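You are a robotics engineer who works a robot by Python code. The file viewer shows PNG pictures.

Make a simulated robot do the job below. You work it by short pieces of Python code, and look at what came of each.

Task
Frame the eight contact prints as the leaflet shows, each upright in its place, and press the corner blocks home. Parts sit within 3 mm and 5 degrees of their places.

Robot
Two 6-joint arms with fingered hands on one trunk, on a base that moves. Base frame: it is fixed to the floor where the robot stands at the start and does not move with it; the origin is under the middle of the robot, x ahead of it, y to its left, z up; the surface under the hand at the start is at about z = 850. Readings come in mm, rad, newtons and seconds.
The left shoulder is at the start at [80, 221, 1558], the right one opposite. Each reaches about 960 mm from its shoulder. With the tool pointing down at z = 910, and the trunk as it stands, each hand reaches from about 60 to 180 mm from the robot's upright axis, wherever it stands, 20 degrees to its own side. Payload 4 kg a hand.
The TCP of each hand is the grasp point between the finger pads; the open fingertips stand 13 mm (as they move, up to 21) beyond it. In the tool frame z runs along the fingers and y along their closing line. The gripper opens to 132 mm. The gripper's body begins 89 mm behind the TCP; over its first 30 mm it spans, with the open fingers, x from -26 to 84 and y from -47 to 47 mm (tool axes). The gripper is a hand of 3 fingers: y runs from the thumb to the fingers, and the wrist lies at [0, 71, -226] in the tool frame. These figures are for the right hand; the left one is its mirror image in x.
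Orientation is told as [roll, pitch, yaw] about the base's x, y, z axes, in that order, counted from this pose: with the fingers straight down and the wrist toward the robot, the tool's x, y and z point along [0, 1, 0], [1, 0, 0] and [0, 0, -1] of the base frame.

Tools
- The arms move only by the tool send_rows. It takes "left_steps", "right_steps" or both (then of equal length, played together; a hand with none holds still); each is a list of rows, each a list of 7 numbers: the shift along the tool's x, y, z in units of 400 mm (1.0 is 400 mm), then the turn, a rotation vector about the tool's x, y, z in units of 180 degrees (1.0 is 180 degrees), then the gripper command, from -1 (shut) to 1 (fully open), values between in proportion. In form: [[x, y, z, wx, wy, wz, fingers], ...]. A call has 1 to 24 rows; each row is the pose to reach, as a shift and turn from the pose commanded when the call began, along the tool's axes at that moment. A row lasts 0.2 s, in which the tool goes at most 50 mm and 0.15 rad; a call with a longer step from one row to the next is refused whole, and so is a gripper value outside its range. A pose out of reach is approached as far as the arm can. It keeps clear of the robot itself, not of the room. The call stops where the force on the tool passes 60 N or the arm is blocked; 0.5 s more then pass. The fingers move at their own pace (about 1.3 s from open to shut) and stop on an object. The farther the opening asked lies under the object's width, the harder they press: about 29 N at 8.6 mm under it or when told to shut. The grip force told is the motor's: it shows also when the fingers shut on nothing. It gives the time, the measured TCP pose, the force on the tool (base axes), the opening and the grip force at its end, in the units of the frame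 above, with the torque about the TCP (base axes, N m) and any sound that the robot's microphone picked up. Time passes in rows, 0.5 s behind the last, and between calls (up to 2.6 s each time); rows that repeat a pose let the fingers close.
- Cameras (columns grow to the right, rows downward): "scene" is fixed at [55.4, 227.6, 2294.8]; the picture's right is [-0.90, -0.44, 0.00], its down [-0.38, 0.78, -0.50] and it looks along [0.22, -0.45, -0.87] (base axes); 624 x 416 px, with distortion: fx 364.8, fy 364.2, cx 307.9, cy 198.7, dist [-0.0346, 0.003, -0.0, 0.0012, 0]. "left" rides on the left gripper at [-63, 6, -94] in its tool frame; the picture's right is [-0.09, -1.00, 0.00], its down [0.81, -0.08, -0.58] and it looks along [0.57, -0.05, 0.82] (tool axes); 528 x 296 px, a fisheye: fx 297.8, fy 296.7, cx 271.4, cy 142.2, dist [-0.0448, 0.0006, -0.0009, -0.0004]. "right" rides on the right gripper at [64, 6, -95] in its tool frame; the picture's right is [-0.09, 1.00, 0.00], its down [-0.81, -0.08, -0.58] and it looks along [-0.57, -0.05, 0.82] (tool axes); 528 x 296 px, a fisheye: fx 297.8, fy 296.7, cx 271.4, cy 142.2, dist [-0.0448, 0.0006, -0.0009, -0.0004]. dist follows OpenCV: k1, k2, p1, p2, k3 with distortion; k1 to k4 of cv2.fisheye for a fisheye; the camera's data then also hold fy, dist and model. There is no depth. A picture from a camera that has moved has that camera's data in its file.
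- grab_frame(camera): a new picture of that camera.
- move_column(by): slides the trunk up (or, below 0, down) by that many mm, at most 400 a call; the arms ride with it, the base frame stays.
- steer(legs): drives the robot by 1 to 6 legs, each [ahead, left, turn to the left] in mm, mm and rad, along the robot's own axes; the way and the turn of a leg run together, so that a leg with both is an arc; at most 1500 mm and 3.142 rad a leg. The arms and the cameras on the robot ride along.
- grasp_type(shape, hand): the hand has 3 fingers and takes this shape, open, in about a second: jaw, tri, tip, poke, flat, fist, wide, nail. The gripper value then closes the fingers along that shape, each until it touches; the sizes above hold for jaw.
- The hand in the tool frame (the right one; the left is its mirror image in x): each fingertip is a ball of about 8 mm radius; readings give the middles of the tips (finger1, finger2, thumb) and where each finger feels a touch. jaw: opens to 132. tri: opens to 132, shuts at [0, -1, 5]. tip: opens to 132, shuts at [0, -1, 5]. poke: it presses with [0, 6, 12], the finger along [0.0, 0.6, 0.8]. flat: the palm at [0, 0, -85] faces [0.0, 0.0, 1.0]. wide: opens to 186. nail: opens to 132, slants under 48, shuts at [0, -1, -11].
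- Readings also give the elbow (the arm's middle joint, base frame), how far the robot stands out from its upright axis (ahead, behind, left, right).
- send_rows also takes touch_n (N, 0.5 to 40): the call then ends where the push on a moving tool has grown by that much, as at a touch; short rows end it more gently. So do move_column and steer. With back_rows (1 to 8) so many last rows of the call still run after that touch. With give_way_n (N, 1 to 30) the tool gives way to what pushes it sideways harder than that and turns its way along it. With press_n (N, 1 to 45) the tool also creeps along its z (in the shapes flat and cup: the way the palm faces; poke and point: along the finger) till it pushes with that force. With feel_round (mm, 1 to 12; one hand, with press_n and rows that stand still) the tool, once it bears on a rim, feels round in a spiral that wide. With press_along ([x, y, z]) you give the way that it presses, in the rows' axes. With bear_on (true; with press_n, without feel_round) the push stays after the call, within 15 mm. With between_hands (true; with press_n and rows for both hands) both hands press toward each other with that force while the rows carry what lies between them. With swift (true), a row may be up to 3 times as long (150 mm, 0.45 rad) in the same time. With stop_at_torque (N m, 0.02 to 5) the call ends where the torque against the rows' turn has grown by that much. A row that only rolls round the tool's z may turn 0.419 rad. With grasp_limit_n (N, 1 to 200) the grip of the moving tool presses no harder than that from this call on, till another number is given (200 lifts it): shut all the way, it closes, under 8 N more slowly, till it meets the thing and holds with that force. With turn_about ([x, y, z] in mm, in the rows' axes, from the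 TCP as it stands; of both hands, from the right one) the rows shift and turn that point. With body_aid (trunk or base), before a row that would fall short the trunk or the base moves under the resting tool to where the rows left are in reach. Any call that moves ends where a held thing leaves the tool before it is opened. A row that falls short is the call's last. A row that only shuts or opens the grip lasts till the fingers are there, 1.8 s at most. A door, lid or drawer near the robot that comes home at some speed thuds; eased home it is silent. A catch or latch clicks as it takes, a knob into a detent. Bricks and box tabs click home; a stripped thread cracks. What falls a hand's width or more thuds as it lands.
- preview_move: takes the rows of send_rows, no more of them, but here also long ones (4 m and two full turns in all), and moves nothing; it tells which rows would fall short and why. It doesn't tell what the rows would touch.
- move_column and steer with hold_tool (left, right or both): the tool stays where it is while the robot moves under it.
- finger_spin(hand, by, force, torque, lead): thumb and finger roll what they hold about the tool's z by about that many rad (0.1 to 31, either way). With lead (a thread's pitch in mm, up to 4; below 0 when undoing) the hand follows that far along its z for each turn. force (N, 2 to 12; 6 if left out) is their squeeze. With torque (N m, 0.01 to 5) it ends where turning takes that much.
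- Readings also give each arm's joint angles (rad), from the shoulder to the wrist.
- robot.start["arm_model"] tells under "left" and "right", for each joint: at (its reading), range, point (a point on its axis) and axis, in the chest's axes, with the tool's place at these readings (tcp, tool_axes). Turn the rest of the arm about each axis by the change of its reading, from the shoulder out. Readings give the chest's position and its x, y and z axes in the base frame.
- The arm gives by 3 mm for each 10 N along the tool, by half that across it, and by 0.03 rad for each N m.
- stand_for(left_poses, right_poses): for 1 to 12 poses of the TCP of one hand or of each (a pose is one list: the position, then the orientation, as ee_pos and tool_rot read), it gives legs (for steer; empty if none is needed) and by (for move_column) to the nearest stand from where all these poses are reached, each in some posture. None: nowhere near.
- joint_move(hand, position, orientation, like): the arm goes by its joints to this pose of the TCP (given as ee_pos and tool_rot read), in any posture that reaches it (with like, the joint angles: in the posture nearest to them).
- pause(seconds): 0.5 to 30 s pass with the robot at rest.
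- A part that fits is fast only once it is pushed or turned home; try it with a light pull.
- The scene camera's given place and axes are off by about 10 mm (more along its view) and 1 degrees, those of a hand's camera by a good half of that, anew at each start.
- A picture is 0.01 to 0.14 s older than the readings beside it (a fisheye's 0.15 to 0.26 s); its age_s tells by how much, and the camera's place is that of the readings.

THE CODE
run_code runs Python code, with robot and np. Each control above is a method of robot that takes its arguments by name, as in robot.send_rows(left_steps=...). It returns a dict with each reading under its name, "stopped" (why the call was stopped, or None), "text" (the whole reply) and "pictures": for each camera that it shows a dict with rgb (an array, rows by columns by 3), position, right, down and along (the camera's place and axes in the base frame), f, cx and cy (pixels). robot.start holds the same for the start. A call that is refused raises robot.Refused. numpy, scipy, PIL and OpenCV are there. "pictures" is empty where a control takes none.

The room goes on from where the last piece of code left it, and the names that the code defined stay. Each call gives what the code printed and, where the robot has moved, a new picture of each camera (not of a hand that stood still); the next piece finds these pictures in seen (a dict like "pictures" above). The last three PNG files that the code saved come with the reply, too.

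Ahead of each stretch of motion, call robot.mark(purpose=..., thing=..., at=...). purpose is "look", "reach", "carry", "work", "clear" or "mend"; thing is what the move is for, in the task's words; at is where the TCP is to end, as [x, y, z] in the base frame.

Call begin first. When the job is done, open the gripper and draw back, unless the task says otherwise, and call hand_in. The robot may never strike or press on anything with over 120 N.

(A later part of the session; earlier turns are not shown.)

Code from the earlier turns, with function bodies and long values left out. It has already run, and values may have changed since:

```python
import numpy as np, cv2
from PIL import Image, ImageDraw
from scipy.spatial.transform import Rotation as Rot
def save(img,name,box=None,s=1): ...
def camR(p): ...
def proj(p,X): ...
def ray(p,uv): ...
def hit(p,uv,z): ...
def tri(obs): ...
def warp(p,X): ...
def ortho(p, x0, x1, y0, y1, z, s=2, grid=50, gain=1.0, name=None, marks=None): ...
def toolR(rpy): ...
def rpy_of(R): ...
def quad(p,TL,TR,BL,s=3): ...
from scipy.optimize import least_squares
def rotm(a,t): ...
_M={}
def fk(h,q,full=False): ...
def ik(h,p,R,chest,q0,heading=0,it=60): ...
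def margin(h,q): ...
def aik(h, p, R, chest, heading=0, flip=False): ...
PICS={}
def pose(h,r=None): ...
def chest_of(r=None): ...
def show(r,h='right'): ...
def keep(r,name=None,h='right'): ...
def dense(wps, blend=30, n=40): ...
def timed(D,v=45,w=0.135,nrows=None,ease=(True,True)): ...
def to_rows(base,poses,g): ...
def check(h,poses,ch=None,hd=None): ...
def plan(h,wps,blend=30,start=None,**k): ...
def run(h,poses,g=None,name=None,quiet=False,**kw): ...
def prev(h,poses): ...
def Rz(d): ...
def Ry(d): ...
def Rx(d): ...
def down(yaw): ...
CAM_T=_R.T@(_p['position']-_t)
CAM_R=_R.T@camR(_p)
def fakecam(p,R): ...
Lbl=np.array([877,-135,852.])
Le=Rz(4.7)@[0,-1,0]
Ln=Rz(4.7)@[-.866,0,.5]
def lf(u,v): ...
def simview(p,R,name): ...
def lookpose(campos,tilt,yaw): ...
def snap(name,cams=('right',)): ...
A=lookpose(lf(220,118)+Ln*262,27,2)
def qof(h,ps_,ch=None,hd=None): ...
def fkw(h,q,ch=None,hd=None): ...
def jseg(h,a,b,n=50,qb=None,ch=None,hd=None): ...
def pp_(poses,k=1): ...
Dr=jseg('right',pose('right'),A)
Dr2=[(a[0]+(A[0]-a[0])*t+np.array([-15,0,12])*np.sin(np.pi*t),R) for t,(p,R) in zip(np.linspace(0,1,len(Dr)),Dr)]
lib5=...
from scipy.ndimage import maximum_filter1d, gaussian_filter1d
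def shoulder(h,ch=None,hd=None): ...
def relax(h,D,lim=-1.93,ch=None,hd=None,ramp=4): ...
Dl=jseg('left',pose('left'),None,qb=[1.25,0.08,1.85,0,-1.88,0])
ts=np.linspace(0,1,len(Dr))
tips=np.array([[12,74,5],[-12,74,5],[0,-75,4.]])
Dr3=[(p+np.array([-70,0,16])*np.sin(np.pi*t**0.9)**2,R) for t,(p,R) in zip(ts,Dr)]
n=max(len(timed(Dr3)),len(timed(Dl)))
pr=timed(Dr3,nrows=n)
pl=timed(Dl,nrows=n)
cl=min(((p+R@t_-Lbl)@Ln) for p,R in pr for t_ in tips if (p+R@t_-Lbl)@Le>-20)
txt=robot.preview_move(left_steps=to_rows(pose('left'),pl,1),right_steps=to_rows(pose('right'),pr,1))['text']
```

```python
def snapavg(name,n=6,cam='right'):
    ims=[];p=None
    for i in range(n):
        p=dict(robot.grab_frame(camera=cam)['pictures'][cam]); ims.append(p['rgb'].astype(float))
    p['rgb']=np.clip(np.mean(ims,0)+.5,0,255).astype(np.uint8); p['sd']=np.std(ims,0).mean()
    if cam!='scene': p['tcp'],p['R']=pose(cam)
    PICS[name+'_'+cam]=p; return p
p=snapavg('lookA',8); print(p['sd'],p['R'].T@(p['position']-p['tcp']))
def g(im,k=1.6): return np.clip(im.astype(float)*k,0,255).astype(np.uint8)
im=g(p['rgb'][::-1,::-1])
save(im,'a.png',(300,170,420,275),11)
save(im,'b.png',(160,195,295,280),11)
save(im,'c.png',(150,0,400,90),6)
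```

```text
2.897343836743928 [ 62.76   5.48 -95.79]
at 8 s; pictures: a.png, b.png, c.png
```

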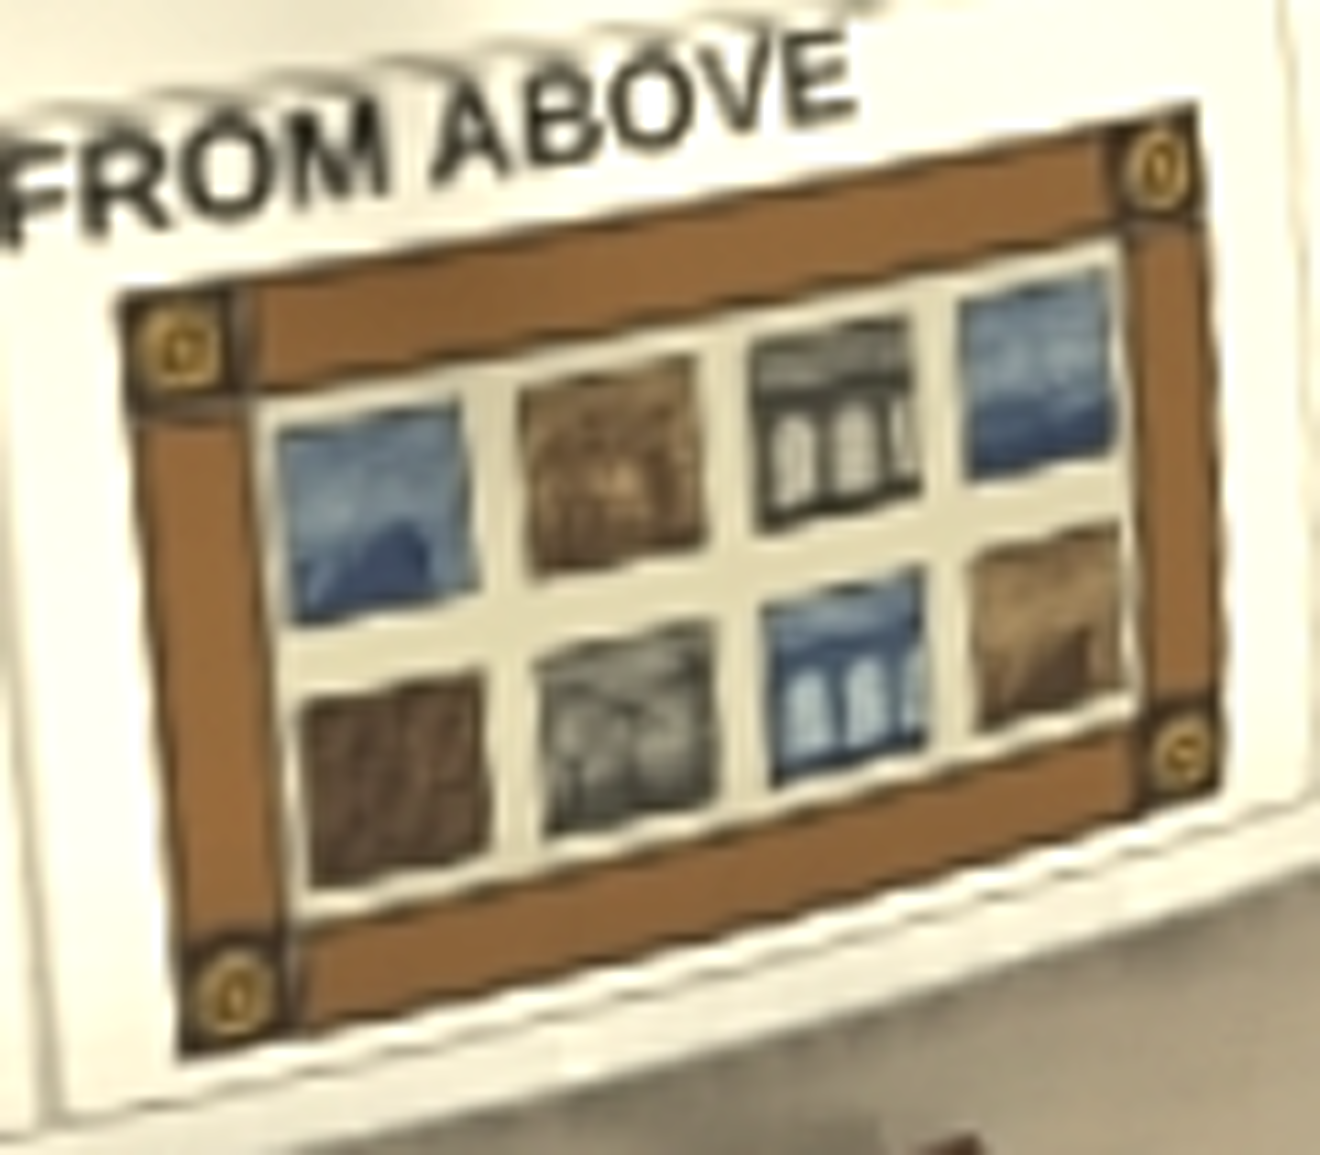

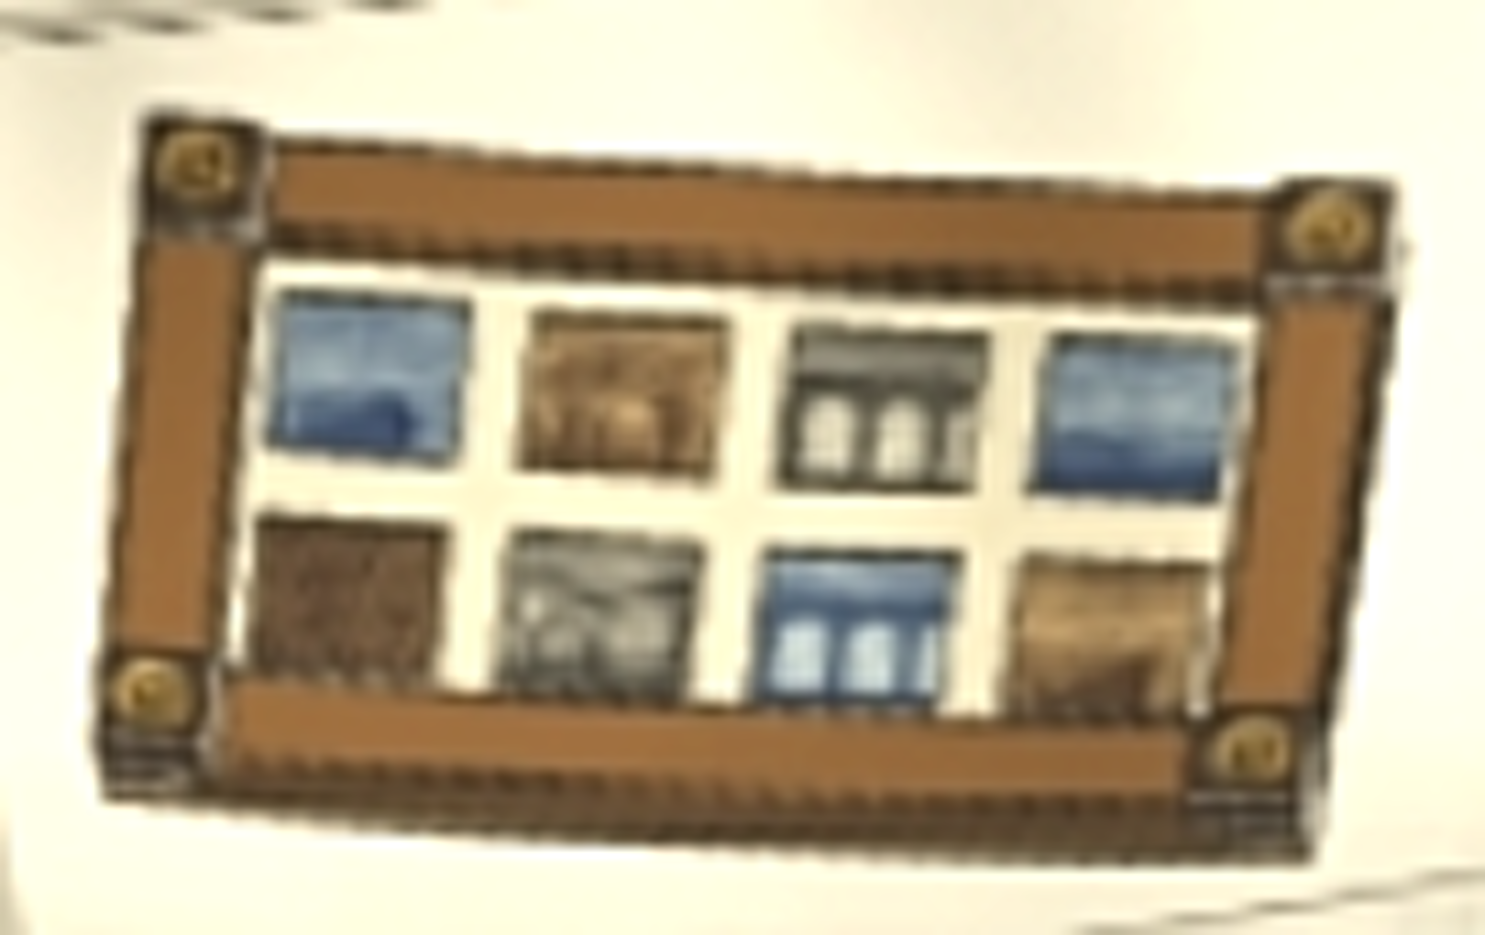

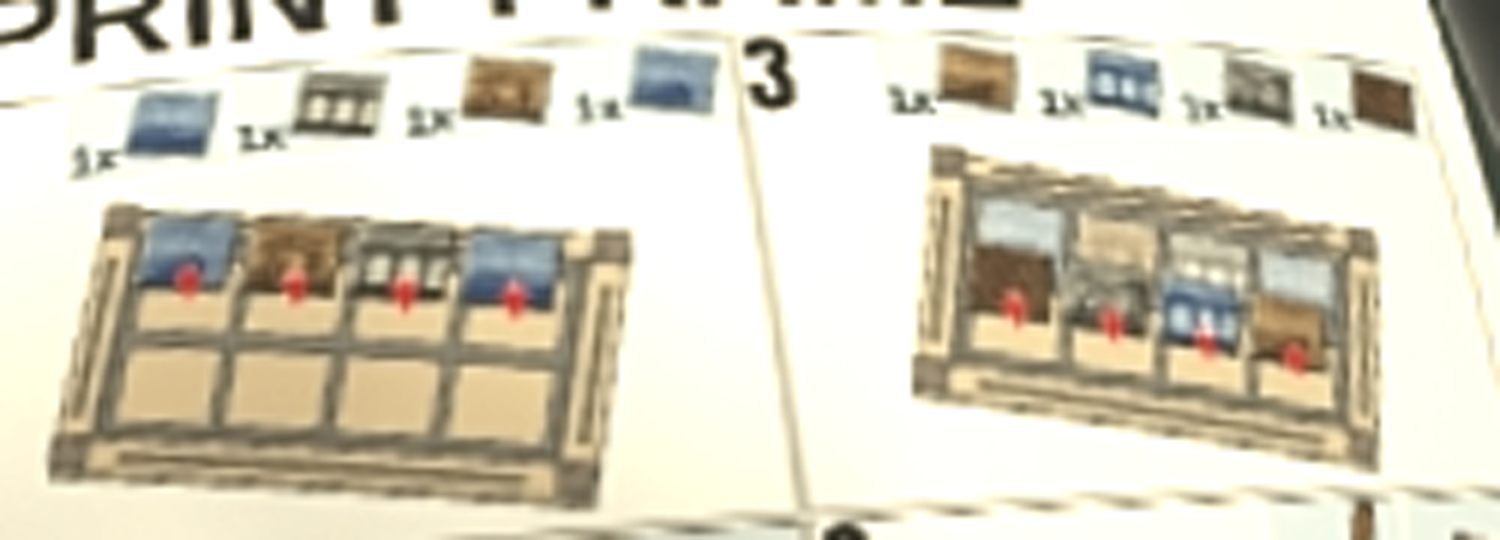

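```python
W1=(np.array([695,-295,985.]),Ry(4)@down(92))
pr=plan('right',[W1]); print(check('right',pr)); txt=prev('right',pr); print(txt)
if txt.startswith('every'):
    robot.mark(purpose='reach',thing='blue hills print (passing over the frame)',at=[590,292,900])
    r=run('right',pr); p=snapavg('W1',4); save(g(p['rgb'][::-1,::-1],1.3),'a.png',None,3)
```

```text
(array([0.86, 0.78, 0.68, 0.59, 0.51, 0.47, 0.45]), np.float64(0.0995081829001454))
every row is in reach
right fingertips at the last pose, as now bent (base frame): [[679.0, -224.0, 982.0], [703.0, -223.0, 981.0], [697.0, -372.0, 982.0]]
t 9.5 stop: None | pos [693.6, -295.5, 988.1] rpy [ 3.6  0.  92.2] F [0.3, 0.0, -0.1] T [0.0, 0.0, -0.01] w 131.7 gf 0.1
    right joints allow a turn about the tool's z of: [0.698, -0.873]
at 9 s; pictures: scene, right, a.png
```

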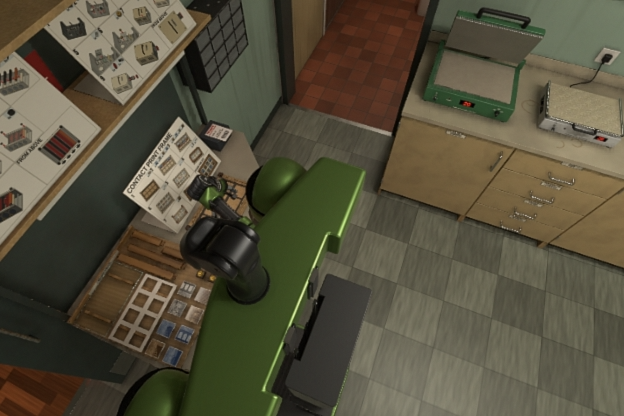

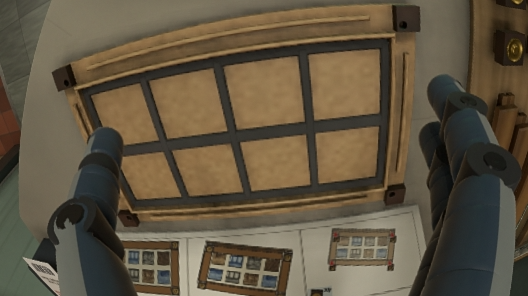

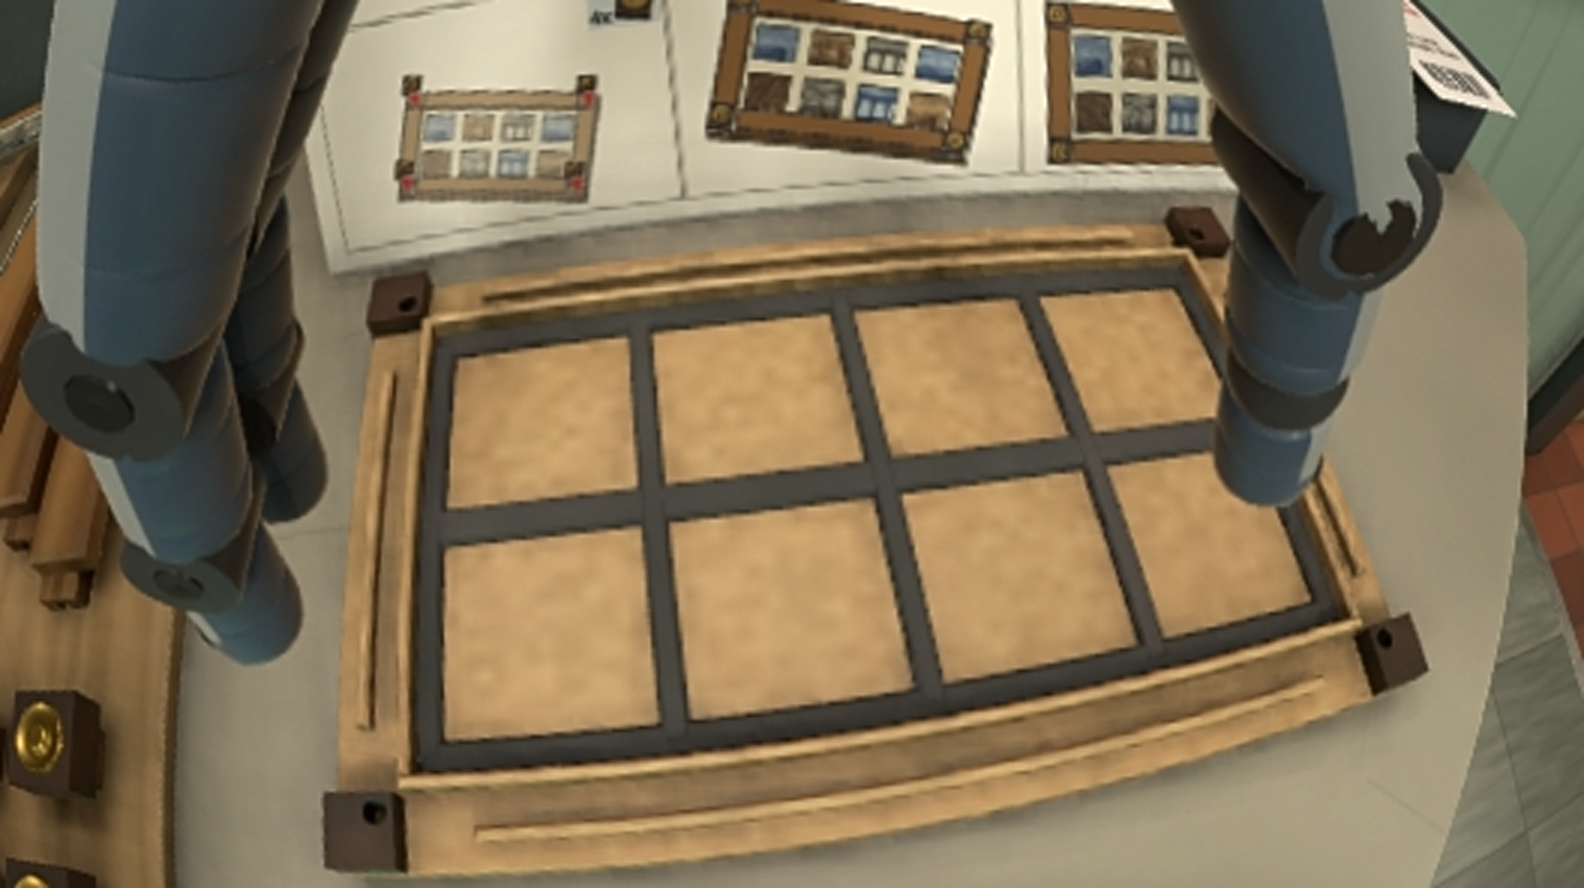

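```python
def zoom(p,box,s=10,gain=1.4,name=None,step=10,segs=None,pts=None):
    x0,y0,x1,y1=[int(v) for v in box]; im=g(p['rgb'][y0:y1,x0:x1],gain)
    im=cv2.resize(im,None,fx=s,fy=s,interpolation=cv2.INTER_CUBIC); I=Image.fromarray(im); D=ImageDraw.Draw(I,'RGBA')
    T=lambda uv:((uv[0]-x0+.5)*s-.5,(uv[1]-y0+.5)*s-.5)
    if step:
        for x in range(-(-x0//step)*step,x1,step): u=T((x,0))[0]; D.line([(u,0),(u,8)],fill=(0,255,255,255)); D.text((u+2,8),str(x),fill=(0,255,255,255))
        for y in range(-(-y0//step)*step,y1,step): v=T((0,y))[1]; D.line([(0,v),(8,v)],fill=(0,255,255,255)); D.text((10,v-5),str(y),fill=(0,255,255,255))
    for sg in (segs or []):
        a,b=np.array(sg[0],float),np.array(sg[1],float); uv=proj(p,a+np.linspace(0,1,24)[:,None]*(b-a))
        if (uv>-5000).all(): D.line([T(q) for q in uv],fill=tuple(sg[2]) if len(sg)>2 and isinstance(sg[2],tuple) else (255,0,0,170))
    for q in (pts if pts is not None else []):
        u,v=T(proj(p,q) if len(q)==3 else q); D.line([(u-6,v),(u+6,v)],fill=(255,0,0,255)); D.line([(u,v-6),(u,v+6)],fill=(255,0,0,255))
    if name: I.save(name)
    return np.array(I)
zoom(PICS['W1_right'],(300,0,430,100),10,1.5,'a.png')
zoom(PICS['start_right'],(345,0,495,130),9,1.5,'b.png')
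zoom(PICS['drive1_right'],(200,160,345,290),9,1.7,'c.png')
```

```text
at 9 s; pictures: a.png, b.png, c.png
```

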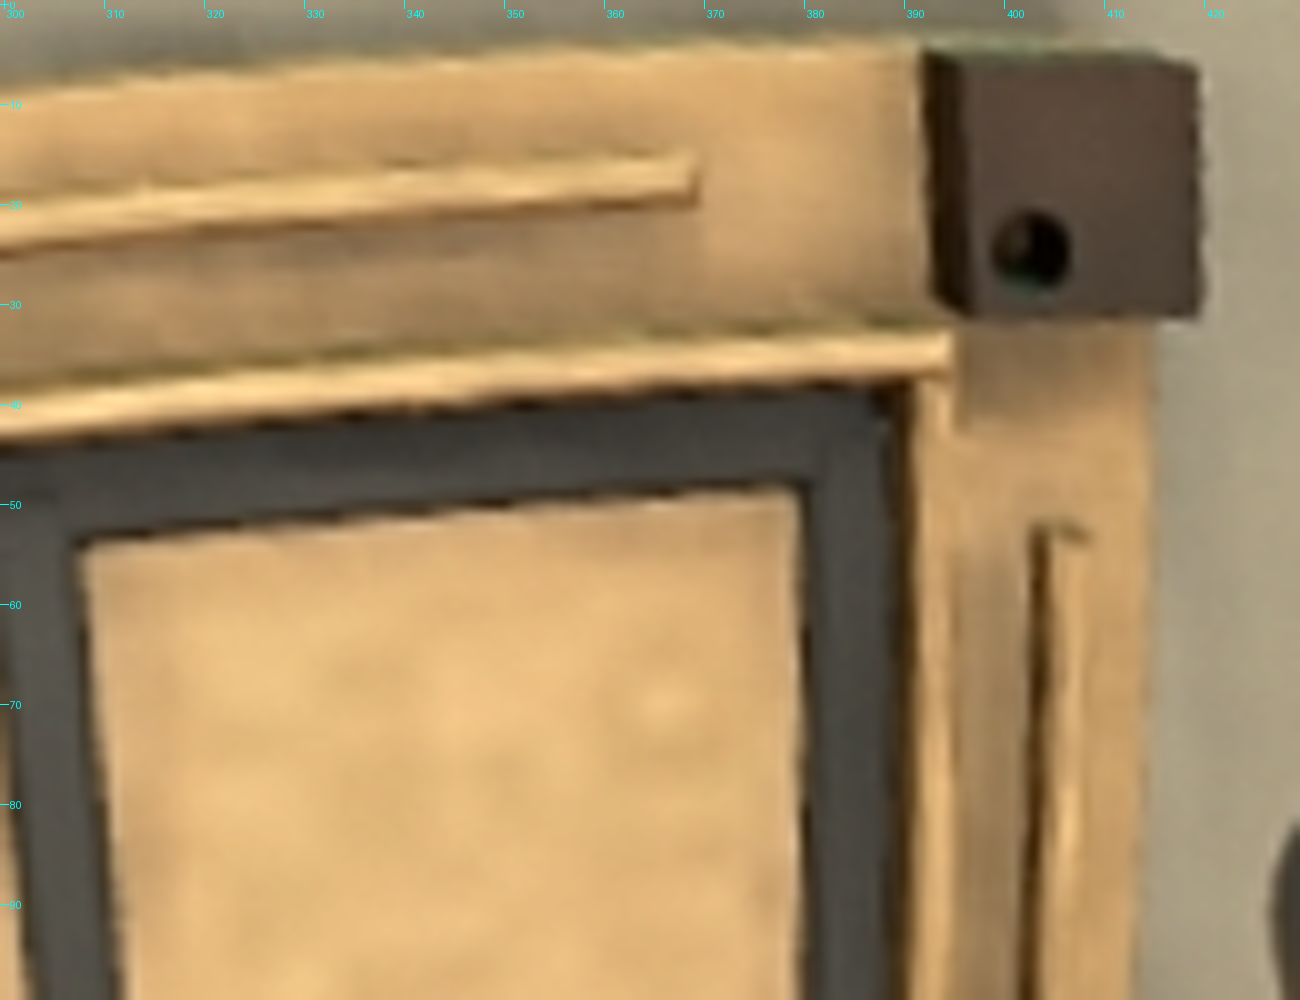

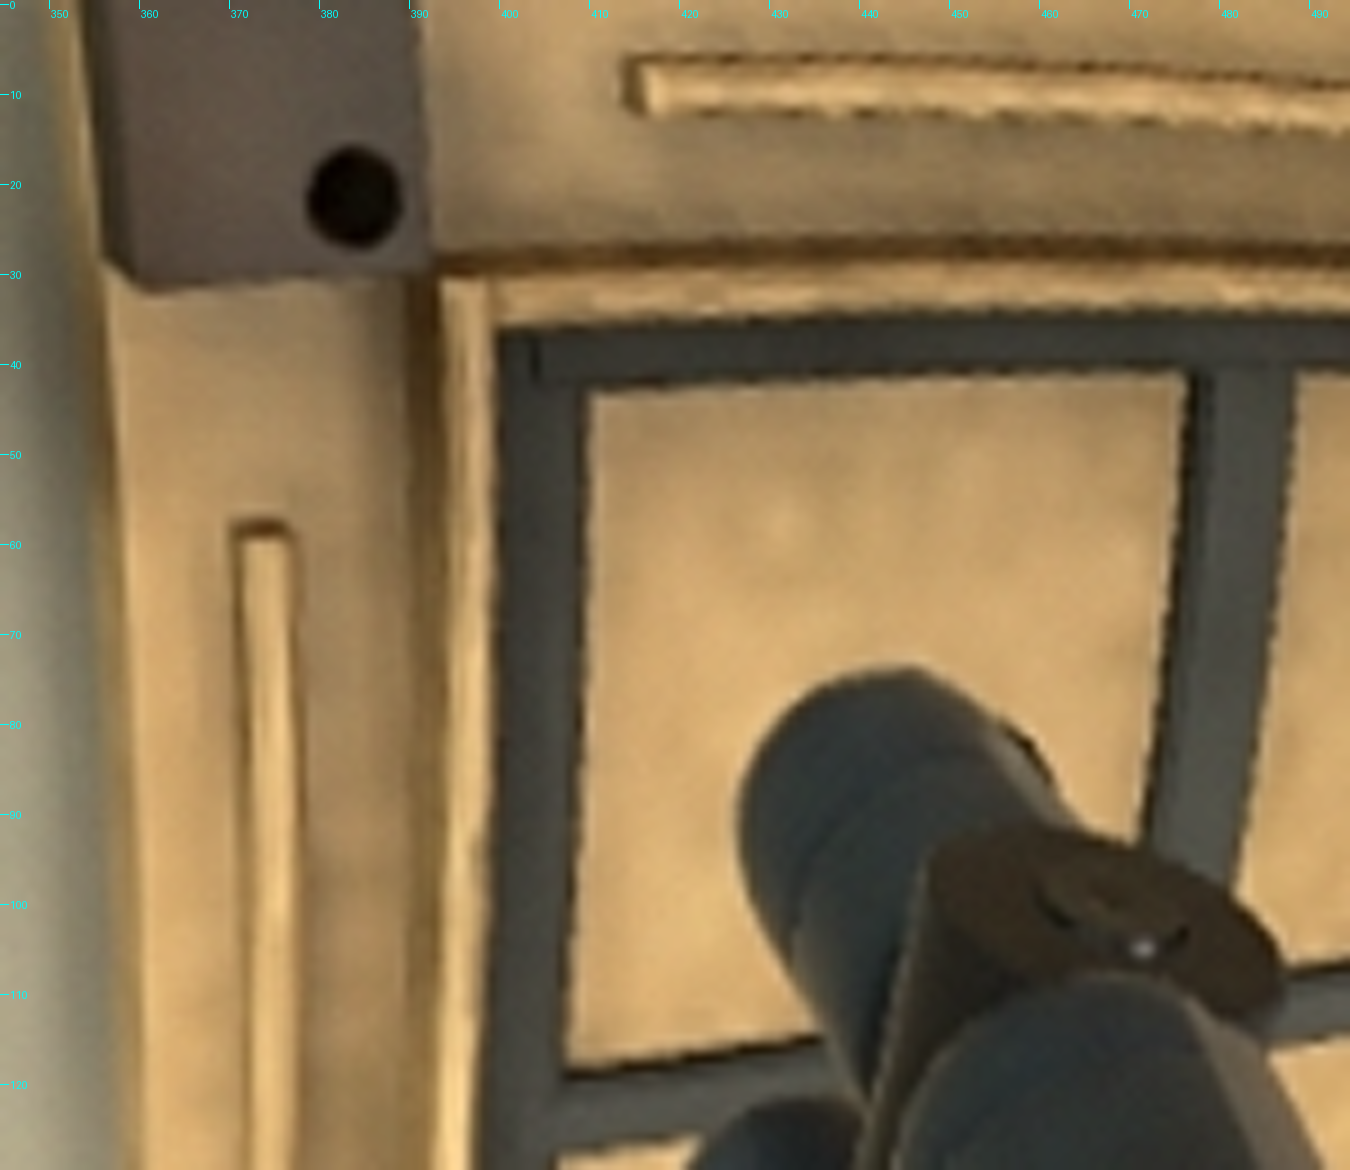

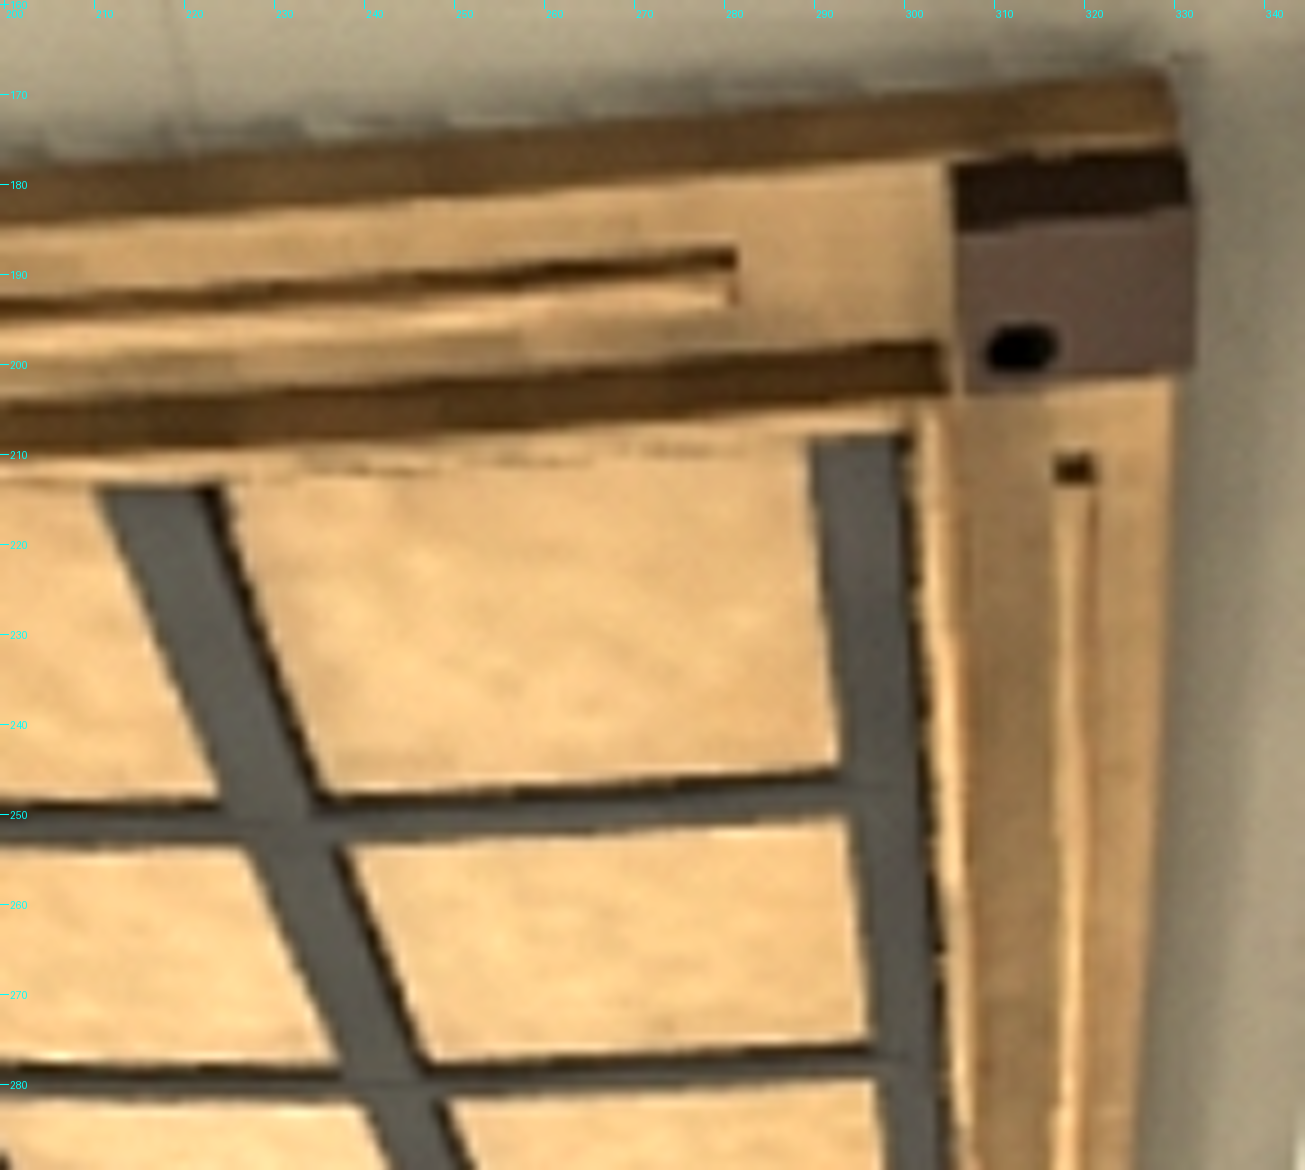

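```python
W2=(np.array([660,5,975.]),down(172))
c=fakecam(*W2)
print(np.round(proj(c,np.array([[580,15,865],[635,20,865],[655,25,865],[715,30,865],[560,320,865],[700,330,865]]))))
pr=plan('right',[W2]); print(check('right',pr)); txt=prev('right',pr); print(txt)
```

```text
[[380.  44.]
 [309.  62.]
 [284.  74.]
 [209.  97.]
 [392. 260.]
 [296. 281.]]
(array([0.46, 0.49, 0.53, 0.57, 0.61, 0.65, 0.69, 0.64, 0.59, 0.53, 0.48, 0.44, 0.42]), np.float64(0.06296364332225327))
every row is in reach
right fingertips at the last pose, as now bent (base frame): [[585.0, 2.0, 969.0], [589.0, 26.0, 969.0], [735.0, -7.0, 969.0]]
at 9 s; pictures: scene
```

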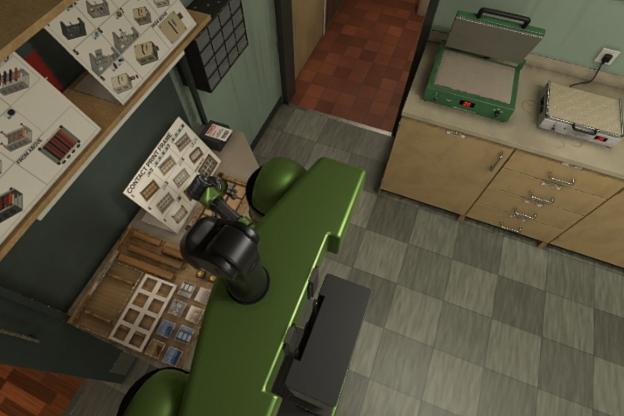

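```python
W2=(np.array([660,15,960.]),down(174))
pr=plan('right',[W2]); txt=prev('right',pr)
if txt.startswith('every'):
    robot.mark(purpose='reach',thing='grey arches print',at=[688,55,875])
    r=run('right',pr); p=snapavg('W2',4); save(g(p['rgb'],1.3),'a.png',None,3)
    ortho(p,540,760,-10,340,865,s=4,gain=1.3,name='b.png')
else: print(txt)
```

```text
t 12.6 stop: None | pos [659.3, 12.3, 961.0] rpy [  0.4  -0.5 174.1] F [0.1, 0.7, -0.7] T [0.01, 0.02, 0.0] w 131.7 gf 0.0
    right joints allow a turn about the tool's z of: [1.571, -0.175]
at 13 s; pictures: scene, right, a.png, b.png
```

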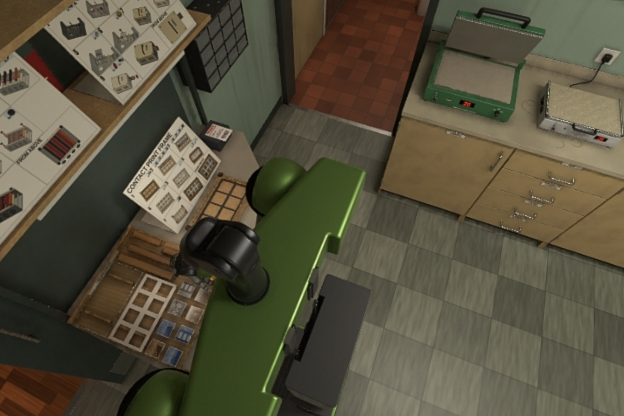

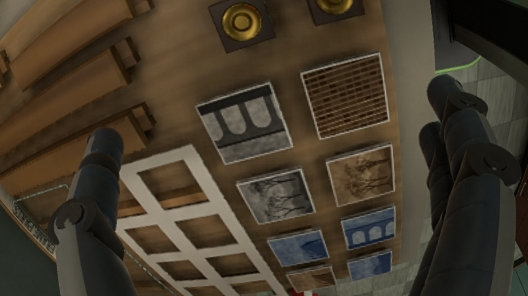

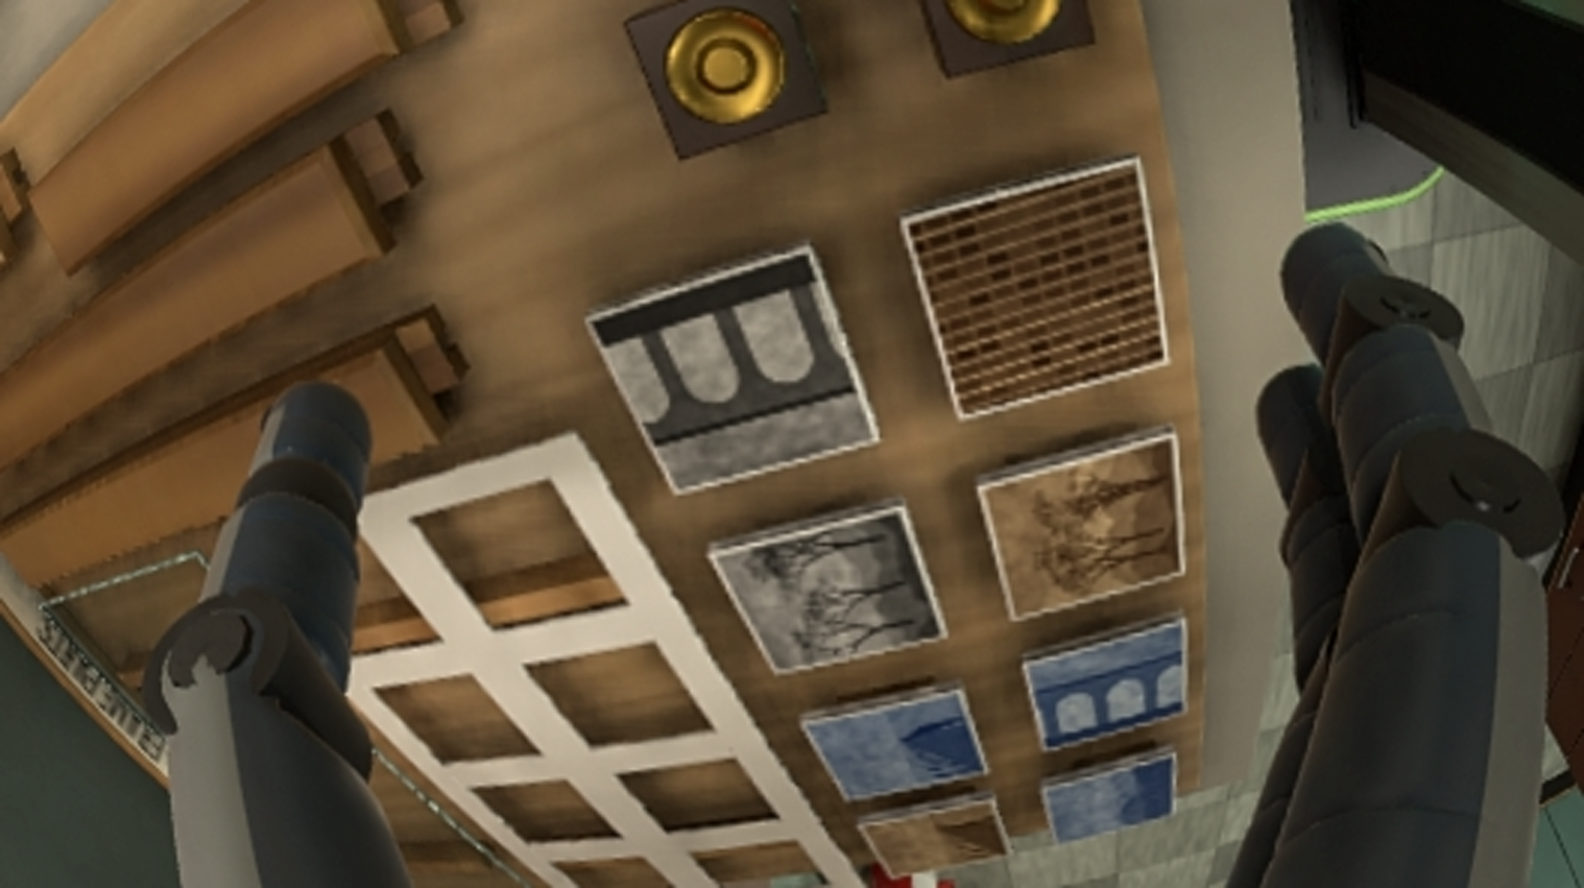

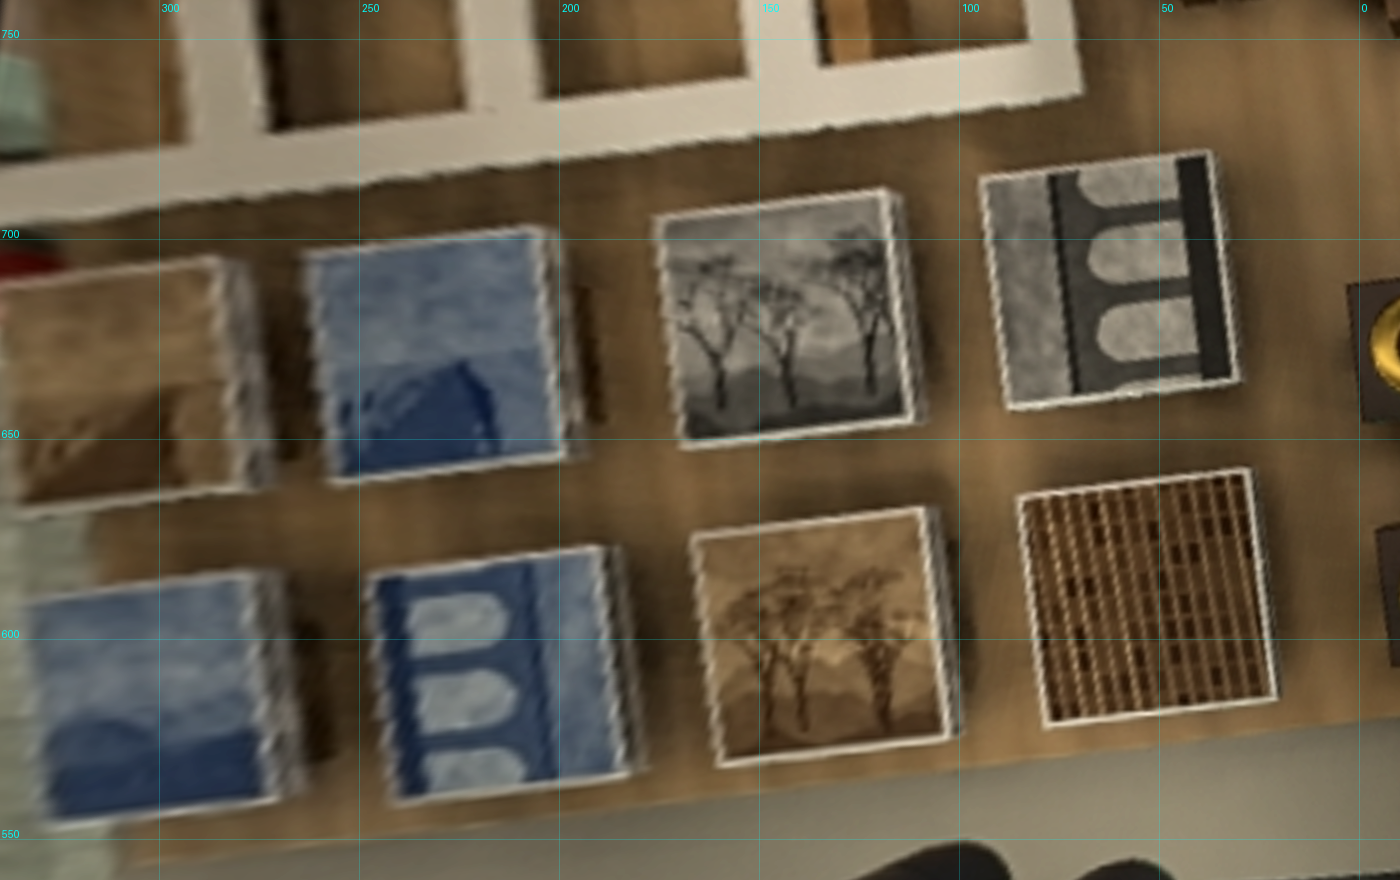

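```python
lib6=r'''
from scipy.ndimage import map_coordinates
PAR={}; PRI={}
def addp(n,v,sd=None):
    PAR[n]=float(v)
    if sd: PRI[n]=(float(v),sd)
for k in 'xyz': addp('ct'+k,0,6); addp('cr'+k,0,0.012)
def cam(name,Q=None):
    Q=Q or PAR; p=PICS[name]; M=camR(p); c=dict(p); pos=np.array(p['position'],float)
    if name.endswith('right'):
        if CAMMIX:
            pos=(1-CAMMIX)*pos+CAMMIX*(p['tcp']+p['R']@CAM_T); M2=p['R']@CAM_R
            M=Rot.from_rotvec(CAMMIX*Rot.from_matrix(M2@M.T).as_rotvec()).as_matrix()@M
        pos=pos+(M@CAM_R.T)@np.array([Q['ctx'],Q['cty'],Q['ctz']]); M=M@Rot.from_rotvec([Q['crx'],Q['cry'],Q['crz']]).as_matrix()
    if name+'.tx' in Q:
        dR=Rot.from_rotvec([Q[name+'.r'+k] for k in 'xyz']).as_matrix(); piv=p.get('tcp',pos)
        pos=piv+dR@(pos-piv)+np.array([Q[name+'.t'+k] for k in 'xyz']); M=dR@M
    c.update(position=pos,right=M[:,0],down=M[:,1],along=M[:,2]); return c
CAMMIX=0
def usepic(name,st=0.5,sr=0.0015):
    for k in 'xyz':
        if name+'.t'+k not in PAR: addp(name+'.t'+k,0,st); addp(name+'.r'+k,0,sr)
def place(Q,n):
    R=Rz(Q[n+'.a']); o=np.array([Q[n+'.x'],Q[n+'.y'],0])
    return lambda u,v,z: o+R@np.array([u,v,z])
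def lum(p,ch=None):
    im=p['rgb'].astype(float); return im@np.array(ch if ch is not None else [.3,.59,.11])
def measure(c,a,b,nrm,pol,rng=3,n=8,trim=.12,ch=None,mask=None,thr=4,L=None):
    # nrm: 3D direction across the edge; pol +1: brighter along nrm
    if L is None: L=lum(c,ch)
    t=np.linspace(trim,1-trim,n); X=a+t[:,None]*(b-a); uv=proj(c,X); d=proj(c,X+(b-a)*1e-3)-uv
    out=[]; s=np.arange(-rng-1,rng+1.01,.1); H,W=L.shape
    for i in range(n):
        if not(2<uv[i,0]<W-3 and 2<uv[i,1]<H-3): continue
        if mask is not None and mask[int(round(uv[i,1])),int(round(uv[i,0]))]: continue
        tt=d[i]/np.linalg.norm(d[i]); nn=np.array([-tt[1],tt[0]])
        if (proj(c,X[i]+np.asarray(nrm)*.1)-uv[i])@nn<0: nn=-nn
        g_=uv[i]+s[:,None,None]*nn+np.array([-1.5,-.5,.5,1.5])[None,:,None]*tt
        v=map_coordinates(L,[g_[...,1],g_[...,0]],order=1,mode='nearest').mean(1)
        gr=gaussian_filter1d(v,5,order=1)*10; gr=gr*pol if pol else np.abs(gr)
        k=10+np.argmax(gr[10:-10])
        if gr[k]>thr and 10<k<len(s)-11: out.append(uv[i]+s[k]*nn)
    return np.array(out).reshape(-1,2)
MODELS={}; OBS={}; PTS={}
def observe(pic,model,rng=3,only=None,mask=None,**kw):
    c=cam(pic); S_=MODELS[model](PAR,c['position']); o={}; Ls={}
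    if mask is None: mask=PICS[pic].get('mask')
    for k,sg in S_.items():
        if only and not only(k): continue
        ch=sg[4] if len(sg)>4 else None; key=str(ch)
        if key not in Ls: Ls[key]=lum(c,ch)
        n=int(np.clip(np.linalg.norm(sg[1]-sg[0])/8,3,14))
        m=measure(c,sg[0],sg[1],sg[2],sg[3],rng,n=n,mask=mask,L=Ls[key],**kw)
        if len(m): o[k]=m
    OBS[(pic,model)]=o; return sum(len(m) for m in o.values())
def resid(Q,keys,pkeys=(),sd=0.35):
    out=[]; cams={}
    for pic,model in keys:
        c=cams.setdefault(pic,None) or cam(pic,Q); cams[pic]=c; o=OBS[(pic,model)]
        if not o: continue
        S_=MODELS[model](Q,cam0[pic])
        ks=[k for k in o if k in S_]
        if not ks: continue
        rs=RAYC[(pic,model)]
        Aa=np.array([S_[k][0] for k in ks])-c['position']; Bb=np.array([S_[k][1] for k in ks])-c['position']
        N=np.cross(Aa,Bb); N/=np.linalg.norm(N,axis=1)[:,None]; N=N@camR(c)
        out.append(np.concatenate([rs[k]@n_ for k,n_ in zip(ks,N)])*c['f']/sd)
    for key in pkeys:
        pic,fn,uv,s_=PTS[key]; c=cams.setdefault(pic,None) or cam(pic,Q); cams[pic]=c
        out.append((proj(c,fn(Q))-np.array(uv,float)).ravel()/s_)
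    return out
def solve(keys,free,pkeys=(),verbose=True,cov=False):
    global cam0,RAYC
    names=[n for n in PAR if any(n==f or (f.endswith('*') and n.startswith(f[:-1])) for f in free)]
    cam0={pic:cam(pic)['position'] for pic,_ in keys}; RAYC={}
    for pic,model in keys:
        c=PICS[pic]; RAYC[(pic,model)]={k:ray(c,m)@camR(c) for k,m in OBS[(pic,model)].items()}
    sc_=np.array([0.003 if ('.r' in n and n[-1] in 'xyz' and n[-3]=='.') or n.startswith('cr') else 1 for n in names])
    def f(x):
        Q=dict(PAR); Q.update(zip(names,x*sc_)); r=np.concatenate(resid(Q,keys,pkeys)+[np.zeros(0)])
        r=np.sign(r)*np.sqrt(2*np.log1p(r*r/2.25)*2.25/2)
        return np.r_[r,[(Q[n]-PRI[n][0])/PRI[n][1] for n in names if n in PRI]]
    s=least_squares(f,np.array([PAR[n] for n in names])/sc_,max_nfev=25,x_scale=1.0,xtol=1e-6,ftol=1e-5)
    PAR.update(zip(names,s.x*sc_)); sd=np.sqrt(np.diag(np.linalg.pinv(s.jac.T@s.jac)))*sc_
    if verbose:
        rr=resid(PAR,keys,()); 
        print('cost %.1f'%s.cost,' '.join('%s/%s:%d,%.2f'%(k[0][:-6],k[1],len(r),1.48*np.median(np.abs(r))*.35) for k,r in zip([k for k in keys if OBS[k]],rr)))
        print(' '.join('%s=%.2f(%.2f)'%(n,PAR[n]*(1000 if n.startswith('cr') else 1),e*(1000 if n.startswith('cr') else 1)) for n,e in zip(names,sd) if '_right.' not in n and '_left.' not in n))
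    return s
def drawm(pic,models,box=(0,0,528,296),s=3,name='a.png',gain=1.4,obs=False):
    c=cam(pic); segs=[]; pts=[]
    for m in models:
        segs+=[(v[0],v[1]) for v in MODELS[m](PAR,c['position']).values()]
        if obs and (pic,m) in OBS: pts+=[q for o in OBS[(pic,m)].values() for q in o]
    return zoom(c,box,s,gain,name,step=20 if s<6 else 10,segs=segs,pts=pts)
def rect(T,u0,u1,v0,v1,zf,pol,tag,ch=None):
    # zf(mid,outward)->z or None; pol +1: brighter outward
    o={}; O=T(0,0,0)
    for k,(a,b,n) in dict(f=((u1,v0),(u1,v1),(1,0)),n=((u0,v0),(u0,v1),(-1,0)),l=((u0,v1),(u1,v1),(0,1)),r=((u0,v0),(u1,v0),(0,-1))).items():
        N=T(n[0],n[1],0)-O; z=zf(T((a[0]+b[0])/2,(a[1]+b[1])/2,0),N) if callable(zf) else zf
        if z is not None: o[tag+k]=(T(*a,z),T(*b,z),N,pol,ch)
    return o
'''
open('lib6.py','w').write(lib6); exec(lib6)
# finger mask for the open jaw: pixels that stay dark/blue in the open-hand pictures
m=np.zeros((296,528),np.uint8)
cv2.fillPoly(m,[np.array([[85,130],[105,122],[127,135],[124,200],[128,250],[142,296],[50,296],[44,215],[70,190]]),np.array([[424,85],[444,70],[470,88],[492,105],[492,140],[524,160],[524,296],[405,296],[425,215],[428,175],[415,135],[425,118]])],1)
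MOPEN=m>0
for n in ('start_right','drive1_right','lookA_right','W1_right','W2_right'): PICS[n]['mask']=MOPEN; usepic(n)
# rough frame geometry
print(tri([(PICS['W1_right'],[402.7,24.5]),(PICS['start_right'],[384,21.3]),(PICS['drive1_right'],[124.5,207.5])]))
print(tri([(PICS['W1_right'],[391.5,194.5]),(PICS['drive1_right'],[313,198.3])]))
print(tri([(PICS['W1_right'],[66,82.5]),(PICS['start_right'],[367.5,277])]))
print(tri([(PICS['W1_right'],[128.5,218]),(PICS['lookA_right'],[146.5,6.5])]))
print(tri([(PICS['W1_right'],[379.5,48.5]),(PICS['start_right'],[410,43.3])]))
ortho(PICS['W1_right'],640,890,-520,-150,860,s=4,grid=20,gain=1.3,name='a.png')
```

```text
(array([ 667.62, -194.58,  873.21]), [array([2.1, 0.7]), array([-1.4,  3. ]), array([ 0.6, -0.8])])
(array([ 835.76, -182.16,  873.09]), [array([ 0.1, -0.4]), array([0.4, 0.3])])
(array([ 695.07, -493.02,  866.65]), [array([0.3, 0.7]), array([-0.6,  0.1])])
(array([ 860.45, -473.24,  873.72]), [array([-0.9, -0.5]), array([1.2, 0.4])])
(array([ 691.47, -210.12,  860.92]), [array([0.5, 1.2]), array([-1.4,  0.3])])
at 13 s; pictures: a.png
```

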